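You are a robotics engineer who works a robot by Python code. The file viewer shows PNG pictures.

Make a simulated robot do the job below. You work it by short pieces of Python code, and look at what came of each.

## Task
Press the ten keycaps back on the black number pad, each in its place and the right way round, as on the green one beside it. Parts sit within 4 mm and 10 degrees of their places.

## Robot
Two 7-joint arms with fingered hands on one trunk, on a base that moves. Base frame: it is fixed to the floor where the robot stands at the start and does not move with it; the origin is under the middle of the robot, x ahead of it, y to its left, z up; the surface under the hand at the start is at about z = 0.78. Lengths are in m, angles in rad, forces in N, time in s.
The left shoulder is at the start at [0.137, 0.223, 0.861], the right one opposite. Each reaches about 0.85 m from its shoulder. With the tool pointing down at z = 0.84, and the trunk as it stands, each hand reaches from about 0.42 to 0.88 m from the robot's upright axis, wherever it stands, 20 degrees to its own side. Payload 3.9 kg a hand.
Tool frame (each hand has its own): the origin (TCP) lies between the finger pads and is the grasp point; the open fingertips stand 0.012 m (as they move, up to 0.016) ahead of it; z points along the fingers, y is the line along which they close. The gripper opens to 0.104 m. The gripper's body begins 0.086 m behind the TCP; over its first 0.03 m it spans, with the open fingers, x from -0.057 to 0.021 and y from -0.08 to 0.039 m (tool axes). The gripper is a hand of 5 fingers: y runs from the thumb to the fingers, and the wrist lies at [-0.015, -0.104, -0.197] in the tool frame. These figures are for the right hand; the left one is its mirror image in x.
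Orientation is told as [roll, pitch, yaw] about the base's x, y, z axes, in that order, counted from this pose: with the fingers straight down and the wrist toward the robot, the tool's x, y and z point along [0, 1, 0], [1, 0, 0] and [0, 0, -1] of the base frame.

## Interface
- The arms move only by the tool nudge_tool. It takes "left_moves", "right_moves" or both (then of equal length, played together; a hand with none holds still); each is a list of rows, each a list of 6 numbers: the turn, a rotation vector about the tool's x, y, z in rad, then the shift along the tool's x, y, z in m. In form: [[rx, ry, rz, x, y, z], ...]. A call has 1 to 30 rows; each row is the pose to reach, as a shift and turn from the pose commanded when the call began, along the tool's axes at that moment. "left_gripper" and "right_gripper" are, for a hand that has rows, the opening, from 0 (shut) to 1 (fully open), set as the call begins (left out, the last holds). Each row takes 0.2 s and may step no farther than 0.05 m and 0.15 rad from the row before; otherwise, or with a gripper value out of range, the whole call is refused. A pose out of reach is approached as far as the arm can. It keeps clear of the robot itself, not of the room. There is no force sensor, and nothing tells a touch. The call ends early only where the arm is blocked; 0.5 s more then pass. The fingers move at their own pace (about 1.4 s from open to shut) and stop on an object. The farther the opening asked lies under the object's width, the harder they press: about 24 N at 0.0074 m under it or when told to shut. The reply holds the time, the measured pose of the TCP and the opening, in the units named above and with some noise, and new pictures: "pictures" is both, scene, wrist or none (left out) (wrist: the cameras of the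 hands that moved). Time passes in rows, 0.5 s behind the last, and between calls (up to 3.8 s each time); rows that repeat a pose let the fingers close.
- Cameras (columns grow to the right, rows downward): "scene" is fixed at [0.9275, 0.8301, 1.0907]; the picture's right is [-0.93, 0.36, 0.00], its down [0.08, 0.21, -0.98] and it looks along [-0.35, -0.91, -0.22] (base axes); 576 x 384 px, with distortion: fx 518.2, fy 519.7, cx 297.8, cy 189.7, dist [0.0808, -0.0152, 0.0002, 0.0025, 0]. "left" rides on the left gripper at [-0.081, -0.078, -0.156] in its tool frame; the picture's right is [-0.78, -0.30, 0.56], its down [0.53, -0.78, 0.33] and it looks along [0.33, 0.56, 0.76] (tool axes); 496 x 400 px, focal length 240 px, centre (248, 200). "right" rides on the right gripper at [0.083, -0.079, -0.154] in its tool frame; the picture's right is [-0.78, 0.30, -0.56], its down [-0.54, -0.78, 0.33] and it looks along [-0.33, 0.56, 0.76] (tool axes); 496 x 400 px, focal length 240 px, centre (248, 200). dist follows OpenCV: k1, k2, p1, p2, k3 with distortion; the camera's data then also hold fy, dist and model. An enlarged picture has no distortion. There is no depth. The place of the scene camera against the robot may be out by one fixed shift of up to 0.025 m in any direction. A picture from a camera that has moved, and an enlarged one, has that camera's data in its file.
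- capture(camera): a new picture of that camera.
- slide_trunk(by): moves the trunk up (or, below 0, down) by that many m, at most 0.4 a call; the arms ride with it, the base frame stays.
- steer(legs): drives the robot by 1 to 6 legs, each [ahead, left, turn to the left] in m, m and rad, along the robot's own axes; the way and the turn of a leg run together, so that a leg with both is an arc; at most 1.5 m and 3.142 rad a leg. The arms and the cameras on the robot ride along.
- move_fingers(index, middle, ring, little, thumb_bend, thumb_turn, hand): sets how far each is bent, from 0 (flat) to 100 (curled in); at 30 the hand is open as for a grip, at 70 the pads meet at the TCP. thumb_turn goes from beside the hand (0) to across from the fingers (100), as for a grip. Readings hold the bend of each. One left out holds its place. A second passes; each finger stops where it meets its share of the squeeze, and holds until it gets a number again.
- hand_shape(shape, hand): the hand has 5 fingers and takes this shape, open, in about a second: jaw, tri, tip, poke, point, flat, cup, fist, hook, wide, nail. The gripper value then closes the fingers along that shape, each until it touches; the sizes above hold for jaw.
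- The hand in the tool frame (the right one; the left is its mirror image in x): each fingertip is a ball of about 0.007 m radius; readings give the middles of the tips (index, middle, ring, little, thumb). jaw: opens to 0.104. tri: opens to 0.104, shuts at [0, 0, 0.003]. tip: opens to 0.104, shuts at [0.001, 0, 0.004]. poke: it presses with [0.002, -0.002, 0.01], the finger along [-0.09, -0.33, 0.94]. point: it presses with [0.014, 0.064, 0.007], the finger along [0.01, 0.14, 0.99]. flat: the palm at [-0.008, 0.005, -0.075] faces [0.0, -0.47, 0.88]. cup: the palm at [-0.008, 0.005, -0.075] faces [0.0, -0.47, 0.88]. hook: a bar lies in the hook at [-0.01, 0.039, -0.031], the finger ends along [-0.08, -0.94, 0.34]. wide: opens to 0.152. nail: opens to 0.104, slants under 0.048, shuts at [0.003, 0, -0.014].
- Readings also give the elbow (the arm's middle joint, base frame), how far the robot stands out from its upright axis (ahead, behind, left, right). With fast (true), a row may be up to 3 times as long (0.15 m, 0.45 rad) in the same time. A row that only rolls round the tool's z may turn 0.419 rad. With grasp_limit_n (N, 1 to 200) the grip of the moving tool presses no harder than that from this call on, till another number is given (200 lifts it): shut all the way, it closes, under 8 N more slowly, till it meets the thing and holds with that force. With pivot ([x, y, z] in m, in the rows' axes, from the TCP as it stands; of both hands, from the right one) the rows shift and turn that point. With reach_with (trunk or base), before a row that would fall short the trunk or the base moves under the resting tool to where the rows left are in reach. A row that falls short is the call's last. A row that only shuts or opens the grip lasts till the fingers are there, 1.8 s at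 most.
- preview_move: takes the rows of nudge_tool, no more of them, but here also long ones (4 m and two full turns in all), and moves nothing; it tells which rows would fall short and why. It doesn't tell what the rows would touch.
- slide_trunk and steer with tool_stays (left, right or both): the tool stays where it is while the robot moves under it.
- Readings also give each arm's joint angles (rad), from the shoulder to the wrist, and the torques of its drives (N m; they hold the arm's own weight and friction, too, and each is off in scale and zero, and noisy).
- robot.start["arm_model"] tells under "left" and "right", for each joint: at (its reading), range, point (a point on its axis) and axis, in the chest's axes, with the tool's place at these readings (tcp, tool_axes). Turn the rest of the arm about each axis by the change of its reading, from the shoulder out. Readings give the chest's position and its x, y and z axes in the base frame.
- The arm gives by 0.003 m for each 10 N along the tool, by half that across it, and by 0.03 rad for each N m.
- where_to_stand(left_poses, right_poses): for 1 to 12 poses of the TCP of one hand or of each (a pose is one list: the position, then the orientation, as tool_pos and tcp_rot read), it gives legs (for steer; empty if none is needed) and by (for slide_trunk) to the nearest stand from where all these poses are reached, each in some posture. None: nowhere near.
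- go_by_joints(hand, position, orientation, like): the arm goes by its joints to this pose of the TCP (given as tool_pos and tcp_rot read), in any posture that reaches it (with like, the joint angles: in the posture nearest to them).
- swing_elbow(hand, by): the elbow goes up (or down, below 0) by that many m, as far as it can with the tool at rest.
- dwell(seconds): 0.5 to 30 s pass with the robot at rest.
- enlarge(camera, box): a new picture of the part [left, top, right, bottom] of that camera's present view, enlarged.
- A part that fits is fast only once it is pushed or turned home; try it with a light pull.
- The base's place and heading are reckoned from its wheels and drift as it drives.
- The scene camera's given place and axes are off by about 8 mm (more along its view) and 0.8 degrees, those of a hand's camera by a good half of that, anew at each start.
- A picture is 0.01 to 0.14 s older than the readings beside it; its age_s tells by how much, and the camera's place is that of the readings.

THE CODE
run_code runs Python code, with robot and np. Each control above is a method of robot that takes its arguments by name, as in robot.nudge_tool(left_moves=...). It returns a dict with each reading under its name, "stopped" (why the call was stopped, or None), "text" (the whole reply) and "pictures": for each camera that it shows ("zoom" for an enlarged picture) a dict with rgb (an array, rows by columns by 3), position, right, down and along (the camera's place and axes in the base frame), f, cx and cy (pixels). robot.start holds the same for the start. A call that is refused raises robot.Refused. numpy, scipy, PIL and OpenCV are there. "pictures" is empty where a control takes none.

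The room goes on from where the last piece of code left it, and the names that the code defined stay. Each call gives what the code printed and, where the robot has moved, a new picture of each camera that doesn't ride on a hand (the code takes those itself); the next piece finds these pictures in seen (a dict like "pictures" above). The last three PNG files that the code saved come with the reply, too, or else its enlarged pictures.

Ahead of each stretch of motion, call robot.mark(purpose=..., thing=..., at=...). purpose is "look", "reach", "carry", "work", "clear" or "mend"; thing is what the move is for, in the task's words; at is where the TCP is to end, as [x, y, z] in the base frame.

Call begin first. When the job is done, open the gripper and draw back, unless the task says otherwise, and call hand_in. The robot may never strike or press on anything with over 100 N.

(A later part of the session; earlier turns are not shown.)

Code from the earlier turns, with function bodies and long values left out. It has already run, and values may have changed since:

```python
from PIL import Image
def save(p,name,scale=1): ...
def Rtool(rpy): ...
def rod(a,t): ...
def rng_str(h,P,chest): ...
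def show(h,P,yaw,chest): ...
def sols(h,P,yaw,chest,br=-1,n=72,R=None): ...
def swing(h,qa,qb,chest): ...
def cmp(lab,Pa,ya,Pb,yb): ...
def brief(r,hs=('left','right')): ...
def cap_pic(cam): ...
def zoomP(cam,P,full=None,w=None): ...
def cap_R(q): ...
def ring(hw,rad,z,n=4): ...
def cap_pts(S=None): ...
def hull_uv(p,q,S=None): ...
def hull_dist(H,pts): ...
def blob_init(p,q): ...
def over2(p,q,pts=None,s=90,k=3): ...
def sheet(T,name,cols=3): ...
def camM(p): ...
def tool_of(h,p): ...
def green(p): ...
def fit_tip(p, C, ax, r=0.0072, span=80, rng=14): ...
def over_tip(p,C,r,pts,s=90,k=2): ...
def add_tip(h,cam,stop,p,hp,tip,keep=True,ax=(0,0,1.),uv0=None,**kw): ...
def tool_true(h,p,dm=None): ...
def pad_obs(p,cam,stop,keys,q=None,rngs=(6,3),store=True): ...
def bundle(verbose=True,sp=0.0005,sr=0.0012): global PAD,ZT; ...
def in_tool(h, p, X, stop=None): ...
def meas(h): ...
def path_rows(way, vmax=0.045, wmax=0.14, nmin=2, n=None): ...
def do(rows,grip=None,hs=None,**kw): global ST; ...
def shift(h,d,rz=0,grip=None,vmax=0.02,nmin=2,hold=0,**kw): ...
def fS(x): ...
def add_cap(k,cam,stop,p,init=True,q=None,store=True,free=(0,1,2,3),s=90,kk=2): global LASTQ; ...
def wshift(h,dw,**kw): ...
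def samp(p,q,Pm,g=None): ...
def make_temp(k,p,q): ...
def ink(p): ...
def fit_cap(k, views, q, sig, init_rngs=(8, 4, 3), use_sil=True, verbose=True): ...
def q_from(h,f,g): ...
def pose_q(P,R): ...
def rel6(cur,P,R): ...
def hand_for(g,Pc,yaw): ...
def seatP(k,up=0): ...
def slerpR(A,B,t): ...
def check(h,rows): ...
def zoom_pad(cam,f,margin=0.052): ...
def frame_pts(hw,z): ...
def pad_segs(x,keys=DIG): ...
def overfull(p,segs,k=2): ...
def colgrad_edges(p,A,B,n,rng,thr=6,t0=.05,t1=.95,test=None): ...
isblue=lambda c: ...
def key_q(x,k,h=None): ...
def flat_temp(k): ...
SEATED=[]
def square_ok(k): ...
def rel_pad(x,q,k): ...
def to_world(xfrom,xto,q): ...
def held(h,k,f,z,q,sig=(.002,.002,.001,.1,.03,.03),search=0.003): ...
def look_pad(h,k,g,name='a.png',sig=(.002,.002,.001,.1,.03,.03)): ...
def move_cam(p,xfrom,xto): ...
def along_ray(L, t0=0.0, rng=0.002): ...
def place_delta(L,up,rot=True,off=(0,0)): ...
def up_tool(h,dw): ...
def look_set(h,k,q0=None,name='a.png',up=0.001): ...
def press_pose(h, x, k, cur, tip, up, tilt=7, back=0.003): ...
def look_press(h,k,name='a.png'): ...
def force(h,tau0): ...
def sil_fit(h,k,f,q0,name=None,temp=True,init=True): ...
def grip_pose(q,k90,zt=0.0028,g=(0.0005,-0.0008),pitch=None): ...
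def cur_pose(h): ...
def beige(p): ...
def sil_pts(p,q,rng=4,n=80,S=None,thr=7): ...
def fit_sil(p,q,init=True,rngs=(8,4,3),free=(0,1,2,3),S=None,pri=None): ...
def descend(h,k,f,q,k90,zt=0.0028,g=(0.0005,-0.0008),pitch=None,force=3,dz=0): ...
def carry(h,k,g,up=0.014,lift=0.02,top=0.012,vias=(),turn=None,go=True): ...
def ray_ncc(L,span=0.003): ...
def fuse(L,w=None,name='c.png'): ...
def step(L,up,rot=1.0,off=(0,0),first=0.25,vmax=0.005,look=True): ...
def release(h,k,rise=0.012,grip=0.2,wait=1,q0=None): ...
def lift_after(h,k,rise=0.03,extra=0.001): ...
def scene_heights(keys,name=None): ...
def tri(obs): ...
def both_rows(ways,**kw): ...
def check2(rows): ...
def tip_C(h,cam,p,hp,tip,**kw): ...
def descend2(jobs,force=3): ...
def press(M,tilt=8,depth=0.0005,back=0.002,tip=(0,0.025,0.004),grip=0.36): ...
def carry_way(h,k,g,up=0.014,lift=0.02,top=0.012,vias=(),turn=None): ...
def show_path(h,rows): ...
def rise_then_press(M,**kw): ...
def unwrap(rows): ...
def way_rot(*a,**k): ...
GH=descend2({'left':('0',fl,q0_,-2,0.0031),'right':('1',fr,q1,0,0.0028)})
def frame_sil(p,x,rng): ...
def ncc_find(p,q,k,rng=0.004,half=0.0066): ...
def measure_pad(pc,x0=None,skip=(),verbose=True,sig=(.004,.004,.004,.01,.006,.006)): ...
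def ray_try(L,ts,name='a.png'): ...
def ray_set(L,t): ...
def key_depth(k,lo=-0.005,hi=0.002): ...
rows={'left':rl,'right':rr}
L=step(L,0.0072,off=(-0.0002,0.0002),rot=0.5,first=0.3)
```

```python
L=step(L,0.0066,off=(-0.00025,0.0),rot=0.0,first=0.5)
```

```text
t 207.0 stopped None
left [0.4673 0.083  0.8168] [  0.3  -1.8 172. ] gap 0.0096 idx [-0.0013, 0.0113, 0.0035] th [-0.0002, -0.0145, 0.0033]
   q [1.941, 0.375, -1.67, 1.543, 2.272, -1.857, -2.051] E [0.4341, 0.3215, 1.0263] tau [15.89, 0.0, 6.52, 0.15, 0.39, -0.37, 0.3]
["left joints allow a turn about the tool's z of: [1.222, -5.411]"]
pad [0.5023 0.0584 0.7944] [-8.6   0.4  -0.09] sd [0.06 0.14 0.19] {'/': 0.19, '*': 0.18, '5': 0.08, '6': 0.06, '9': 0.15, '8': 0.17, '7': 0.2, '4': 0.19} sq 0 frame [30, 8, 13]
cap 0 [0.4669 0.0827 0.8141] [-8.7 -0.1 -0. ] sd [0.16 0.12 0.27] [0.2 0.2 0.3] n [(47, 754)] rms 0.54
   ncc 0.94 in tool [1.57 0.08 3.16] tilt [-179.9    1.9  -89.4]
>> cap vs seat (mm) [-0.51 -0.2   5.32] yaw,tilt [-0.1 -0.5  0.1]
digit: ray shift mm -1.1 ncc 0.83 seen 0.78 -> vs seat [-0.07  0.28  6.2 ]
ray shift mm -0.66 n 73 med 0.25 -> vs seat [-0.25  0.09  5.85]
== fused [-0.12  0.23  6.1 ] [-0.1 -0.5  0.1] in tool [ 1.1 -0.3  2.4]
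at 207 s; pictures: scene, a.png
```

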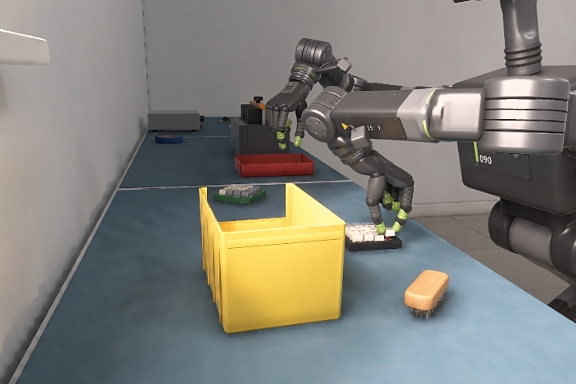

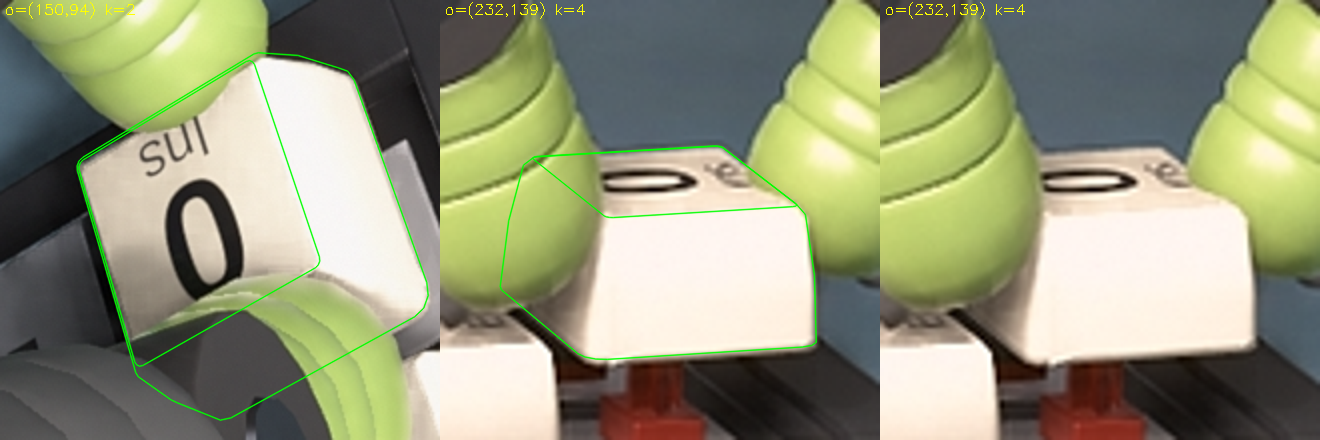

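```python
robot.mark(purpose='clear',thing='keycap 0',at=[0.467,0.083,0.817])
do({'left':np.zeros((1,6))},{'left':0.19}); M=look_set('left','0'); ray_ncc(M)
```

```text
t 208.4 stopped None
left [0.4672 0.0831 0.8169] [  0.3  -1.8 172. ] gap 0.0197 idx [0.0002, 0.0172, 0.0047] th [0.0006, -0.0214, 0.0029]
   q [1.941, 0.375, -1.67, 1.545, 2.272, -1.857, -2.051] E [0.4351, 0.3257, 1.0251] tau [15.67, -0.31, 6.53, -0.21, 0.4, -0.32, 0.35]
["left joints allow a turn about the tool's z of: [1.222, -5.411]"]
pad [0.5023 0.0583 0.7944] [-8.62  0.41 -0.02] sd [0.06 0.13 0.18] {'/': 0.17, '*': 0.19, '.': 0.37, '5': 0.07, '6': 0.05, '9': 0.14, '8': 0.18, '7': 0.21, '4': 0.18} sq 0 frame [30, 8, 18]
cap 0 [0.4682 0.0831 0.8113] [-7.3  2.1 -1.6] sd [0.14 0.11 0.25] [0.2 0.2 0.2] n [(53, 893)] rms 0.51
>> ncc 0.99 cap vs seat (mm) [0.62 0.44 2.48] yaw,tilt [ 1.4  1.7 -1.6]
digit: ray shift mm 1.7 ncc 0.79 seen 1.0 -> vs seat [-0.05 -0.3   1.1 ]
at 208 s; pictures: scene, a.png
```

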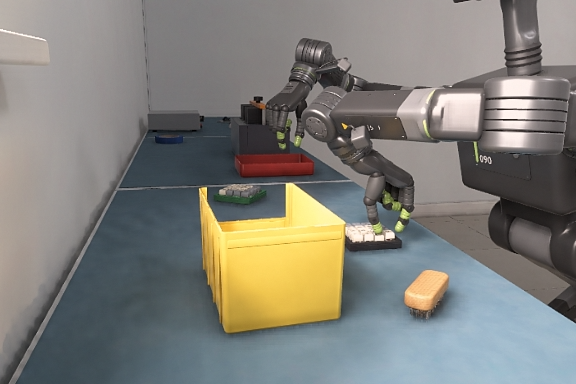

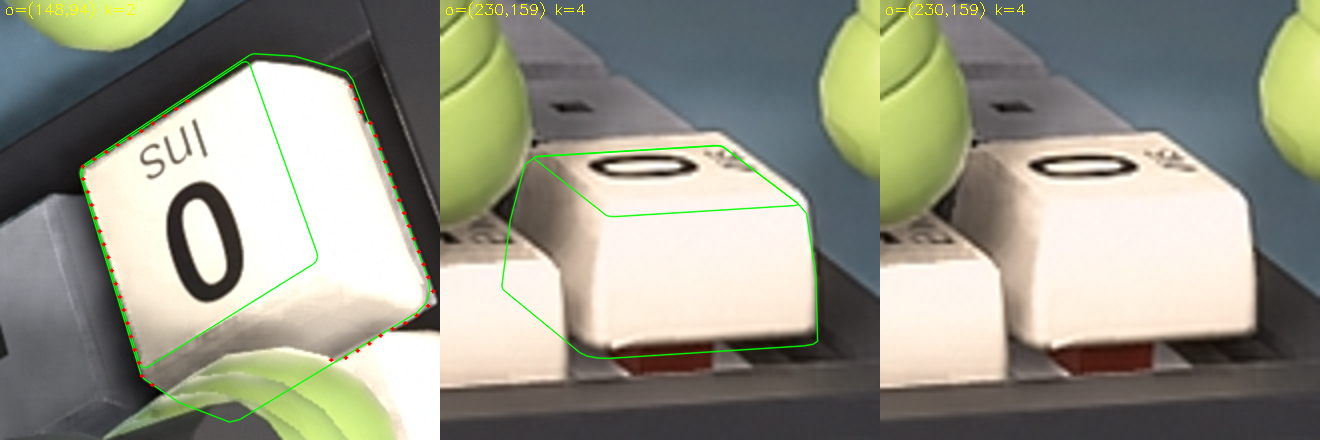

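```python
cur=tool_true('left',M['f']); P2,R1=press_pose('left',M['x'],'0',cur,(0,0.025,0.004),0.0005,9,0.002)
if check('left',[rel6(cur,P2,R1)]):
    rise_then_press(M,tilt=9); key_depth('0')
```

```text
preview: every row is in reach 1
t 209.2 stopped None
left [0.4667 0.084  0.824 ] [  0.3  -1.8 172. ] gap 0.0209 idx [0.0005, 0.0169, 0.0044] th [0.0006, -0.0173, 0.003]
   q [1.95, 0.375, -1.66, 1.539, 2.283, -1.869, -2.046] E [0.4318, 0.3228, 1.0291] tau [15.94, -0.75, 6.63, -0.02, 0.5, -0.46, 0.37]
["left joints allow a turn about the tool's z of: [1.222, -5.411]"]
pad [0.5024 0.0583 0.7939] [-8.59  0.37 -0.08] sd [0.06 0.13 0.19] {'/': 0.2, '*': 0.21, '.': 0.27, '5': 0.06, '6': 0.06, '9': 0.14, '8': 0.18, '7': 0.25, '4': 0.23} sq 0 frame [30, 20, 21]
t 211.3 stopped None
left [0.4913 0.0786 0.8201] [  0.1   8.7 171.9] gap 0.0379 idx [0.0004, 0.0265, 0.0036] th [0.0007, -0.0265, 0.0034]
   q [1.972, 0.389, -1.66, 1.588, 2.143, -1.777, -2.054] E [0.4275, 0.329, 1.0399] tau [13.55, -0.93, 5.57, -0.85, -0.19, 0.2, 0.23]
["left joints allow a turn about the tool's z of: [1.222, -4.538]"]
pad [0.5028 0.0574 0.7934] [-8.53  0.32 -0.05] sd [0.07 0.19 0.29] {'.': 0.21, '2': 0.14, '7': 0.12, '1': 0.14, '4': 0.14} sq 0 frame [30, 6, 9]
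index ball vs seat [-0.7  0.1  4. ] force [ 2.5 -1.2 -5.9]
depth -3.1 0.75
at 211 s; pictures: scene, b.png, a.png
```

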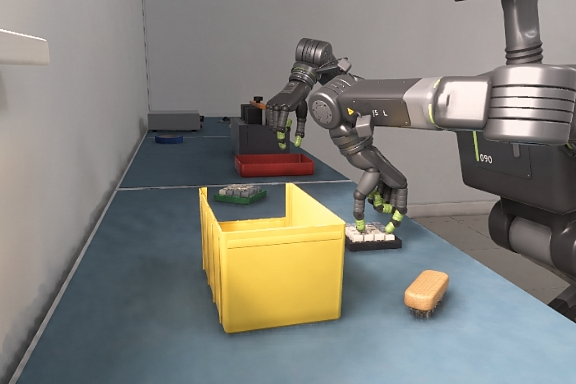

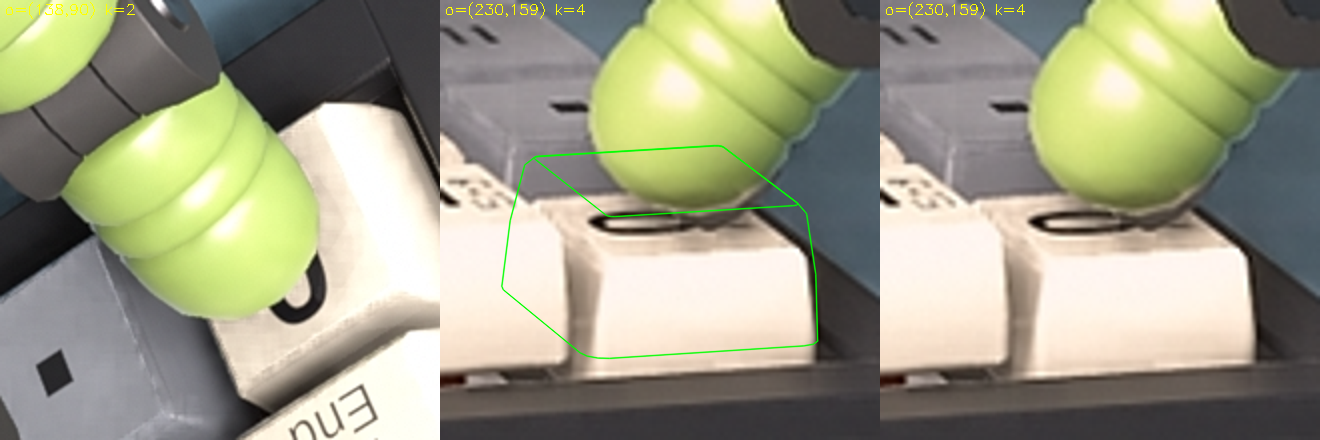

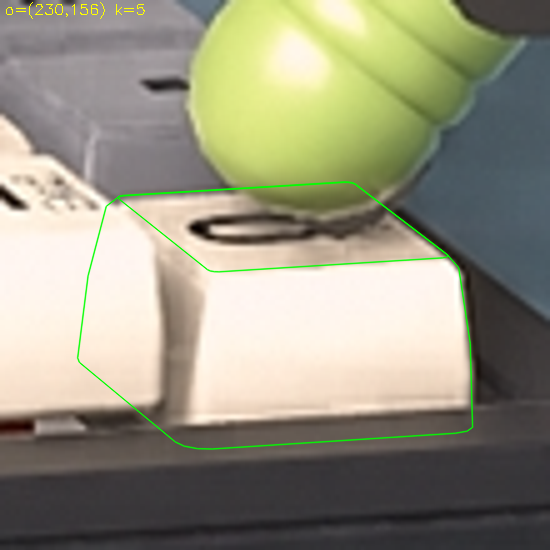

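```python
robot.mark(purpose='work',thing='keycap 0',at=[0.491,0.079,0.819])
wshift('left',[0,0,-0.001]); SEATED.append('0')
cur=cur_pose('left'); Pe=cur[0]+[-0.004,0.025,0.05]
robot.mark(purpose='clear',thing='keycap 0',at=Pe.round(3).tolist())
way=[rel6(cur,cur[0]+[0,0.001,0.02],cur[1]),rel6(cur,Pe,Rtool([0,np.radians(6),np.radians(182)]))]
do({'left':path_rows(way,vmax=0.02)})
scene_heights(list('0123456789'),'c.png')
```

```text
t 212.2 stopped None
left [0.4907 0.0797 0.819 ] [ -0.1   8.4 171.9] gap 0.0361 idx [-0.0002, 0.0247, 0.004] th [0.0007, -0.0265, 0.0034]
   q [1.972, 0.389, -1.66, 1.585, 2.147, -1.78, -2.056] E [0.4277, 0.331, 1.0382] tau [12.59, -0.94, 4.24, -0.4, -0.56, 0.51, 0.21]
["left joints allow a turn about the tool's z of: [1.222, -4.538]"]
t 213.8 stopped None
left [0.486  0.1044 0.8652] [   0.3    6.3 -178. ] gap 0.0375 idx [-0.0004, 0.0262, 0.0037] th [0.0007, -0.0265, 0.0034]
   q [2.047, 0.482, -1.625, 1.593, 2.269, -1.815, -1.923] E [0.414, 0.3533, 1.0569] tau [15.73, -0.32, 6.77, -0.69, 0.51, -0.22, 0.37]
["left joints allow a turn about the tool's z of: [1.396, -4.538]"]
{'0': 'dz -0.1 dx -0.4 (0.95)', '1': 'dz -0.1 dx -0.4 (0.94)', '2': 'dz 0.0 dx -0.2 (0.93)', '3': 'dz 0.0 dx -0.4 (0.96)', '4': 'dz 0.0 dx -0.2 (0.96)', '5': 'dz 0.0 dx -0.2 (0.95)', '6': 'dz 0.0 dx -0.4 (0.96)', '7': 'dz 0.1 dx -0.2 (0.95)', '8': 'dz 0.0 dx -0.4 (0.95)', '9': 'dz 0.0 dx -0.2 (0.95)'}
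at 214 s; pictures: scene, c.png
```

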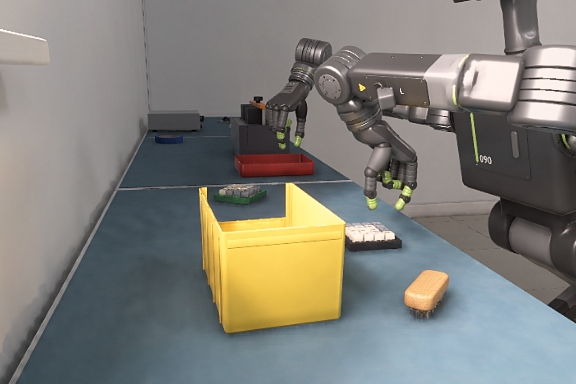

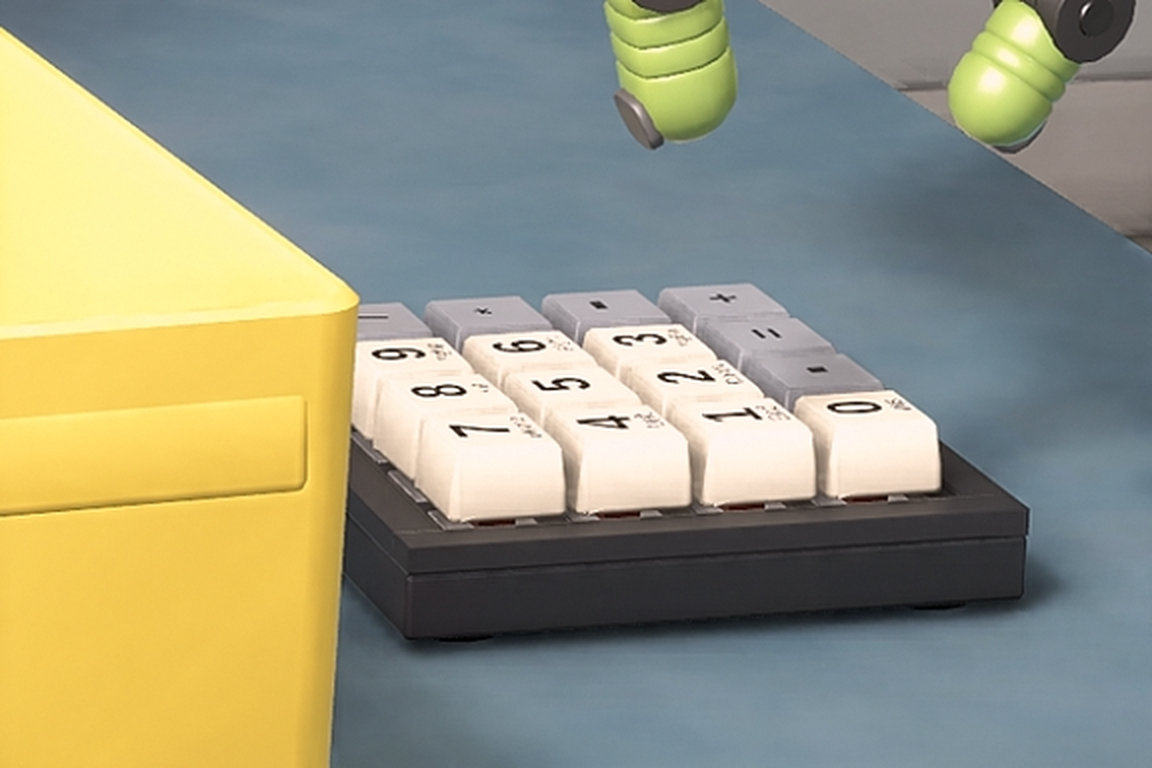

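```python
fl=cap_pic('left'); zl=zoom_pad('left',fl); save(zl,'a.png',2)
fr=cap_pic('right'); Image.fromarray(fr['rgb']).resize((992,800)).save('b.png')
zg=robot.enlarge(camera='scene',box=[195,163,285,223])['pictures']['zoom']; save(zg,'c.png',2)
```

```text
at 214 s; pictures: a.png, b.png, c.png
```

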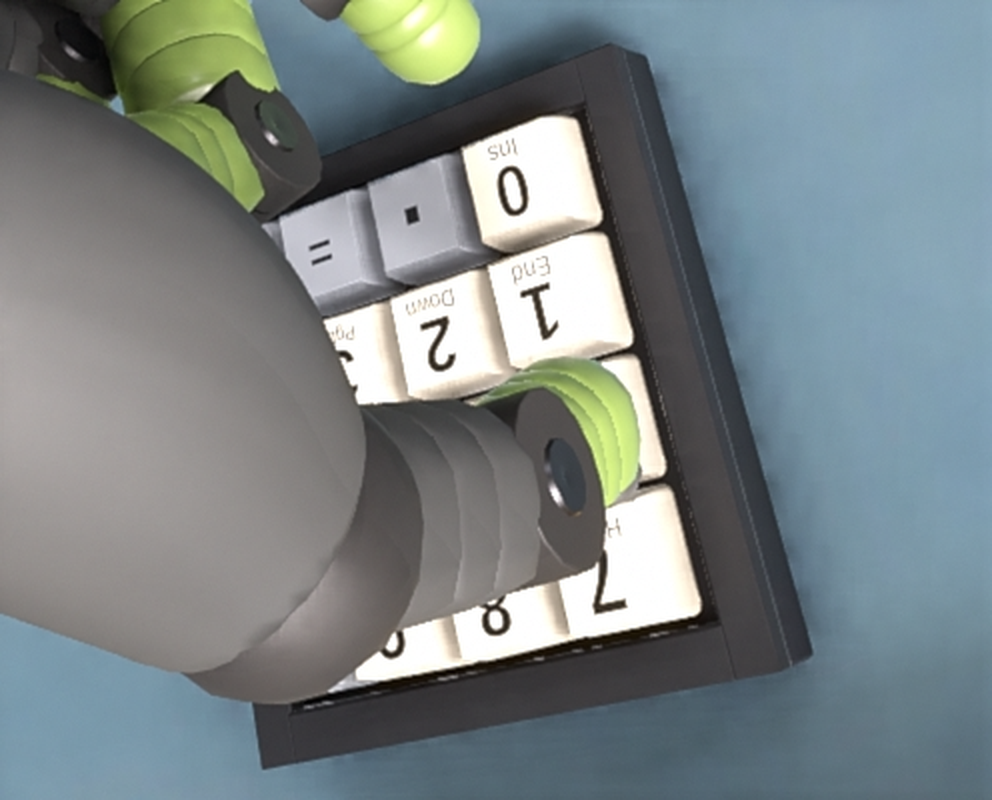

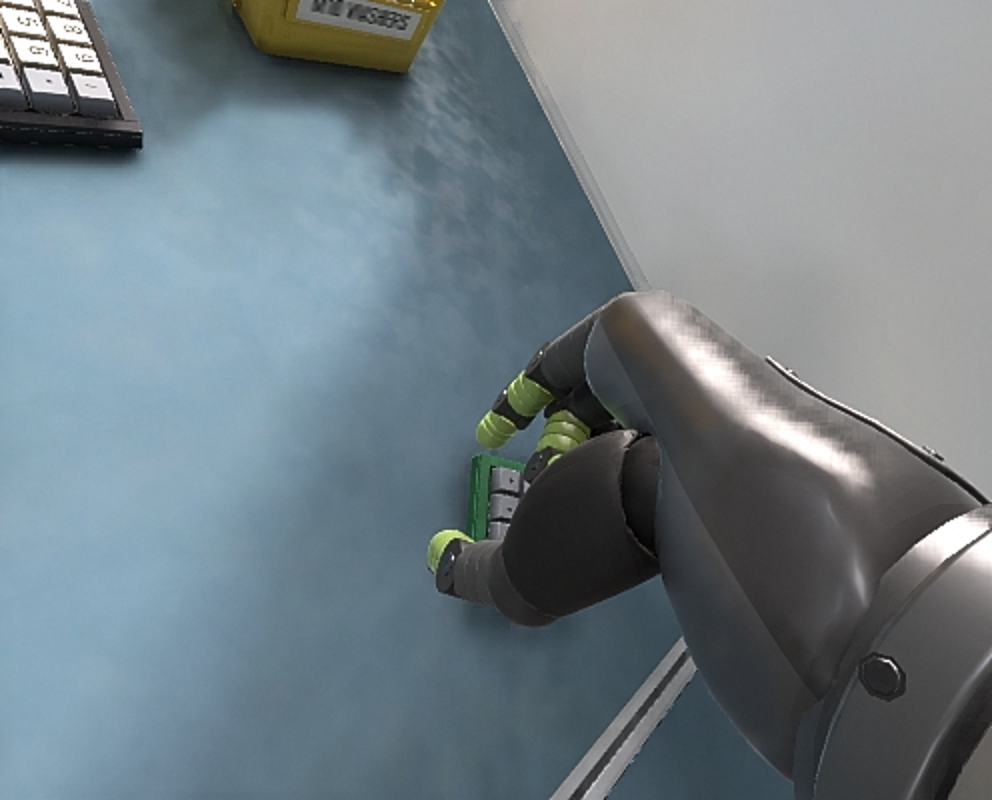

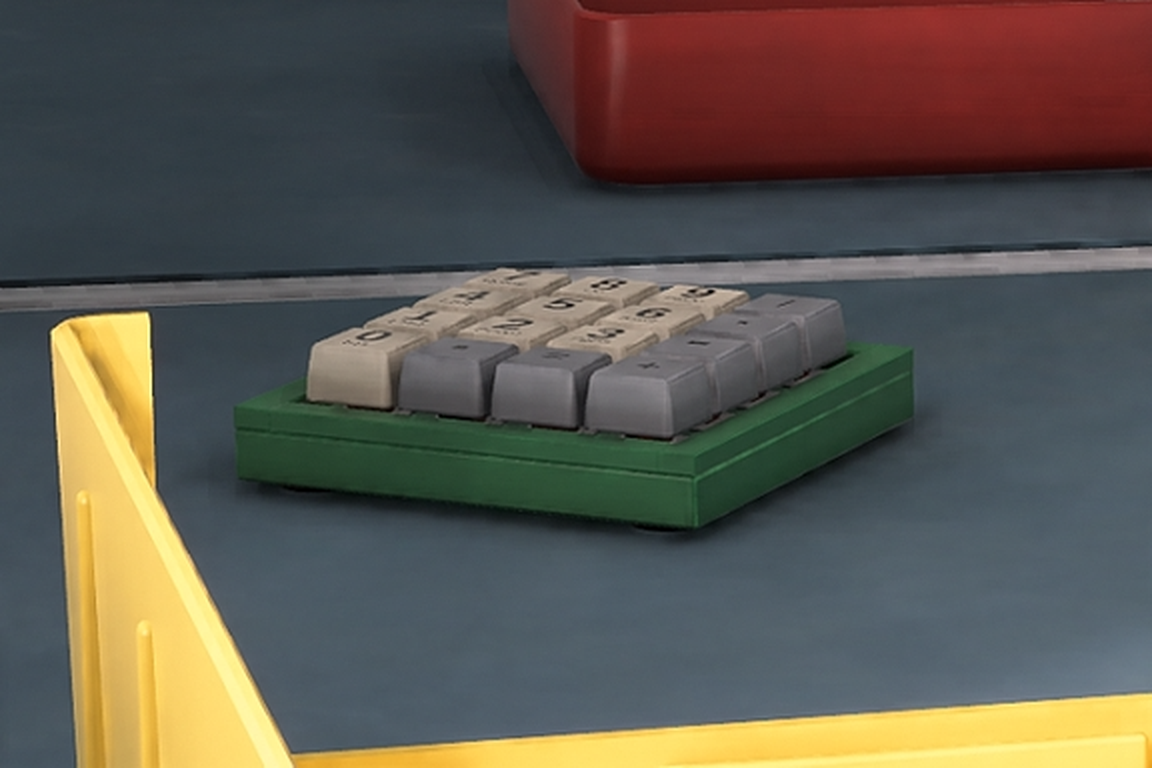

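```python
cl=cur_pose('left'); Pe=np.array([0.47,0.25,0.93])
wl=way_rot(cl,[Pe],Rtool([0,0,np.radians(-135)]),[1]); rl=path_rows(wl,vmax=0.03)
rows={'left':rl,'right':np.zeros_like(rl)}
if check2(rows):
    robot.mark(purpose='clear',thing='black number pad',at=Pe.tolist())
    do(rows,{'left':1.0,'right':1.0})
scene_heights(list('0123456789'),'c.png')
```

```text
preview ['every row is in reach'] [8, 8]
t 216.0 stopped None
left [0.4727 0.2509 0.9322] [   0.2   -0.1 -135.1] gap 0.1001 idx [-0.0005, 0.0538, 0.0038] th [-0.0002, -0.0604, 0.0019]
   q [2.147, 0.974, -1.604, 1.625, 2.435, -1.817, -1.527] E [0.312, 0.4851, 1.0582] tau [12.21, -3.23, 6.78, -1.01, 0.61, -0.06, 0.29]
right [ 0.5188 -0.2709  0.9187] [ 0.2  0.1 29.9] gap 0.097 idx [-0.0009, 0.0572, 0.0028] th [-0.0002, -0.0586, 0.0023]
   q [1.979, 1.29, -1.328, 2.073, 1.623, -1.274, 0.302] E [0.2281, -0.5325, 1.018] tau [9.64, -1.85, 6.33, -1.47, -0.22, 0.7, 0.01]
["left joints allow a turn about the tool's z of: [1.571, -4.538]", "right joints allow a turn about the tool's z of: [2.967, -3.142]"]
{'0': 'dz -0.1 dx -0.4 (0.95)', '1': 'dz -0.1 dx -0.4 (0.94)', '2': 'dz 0.0 dx -0.2 (0.93)', '3': 'dz 0.0 dx -0.4 (0.96)', '4': 'dz 0.0 dx -0.2 (0.96)', '5': 'dz 0.0 dx -0.2 (0.95)', '6': 'dz 0.0 dx -0.4 (0.96)', '7': 'dz 0.1 dx -0.2 (0.95)', '8': 'dz 0.0 dx -0.4 (0.95)', '9': 'dz 0.0 dx -0.2 (0.95)'}
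at 217 s; pictures: scene, c.png
```

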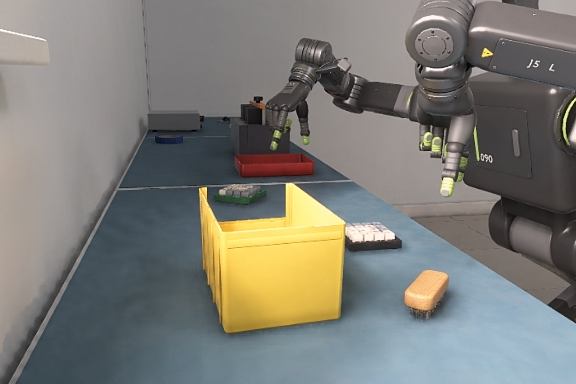

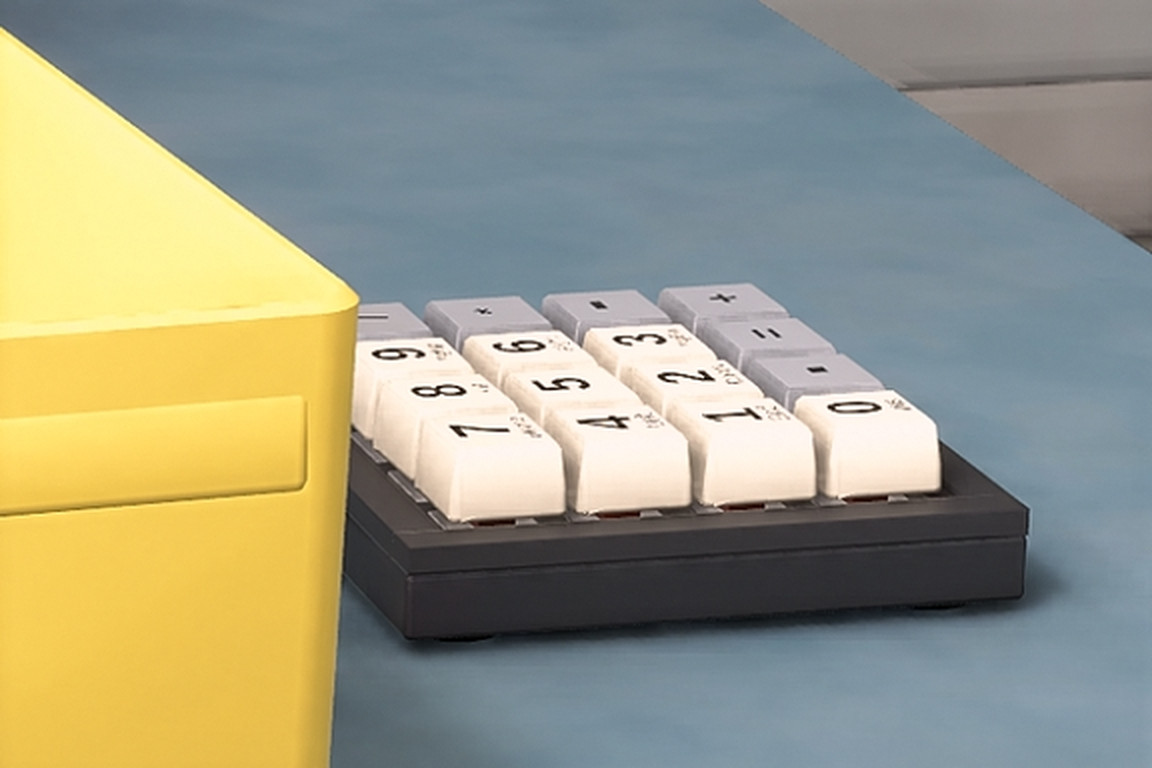

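Request:
hand_in()

```text
Handed in.
```

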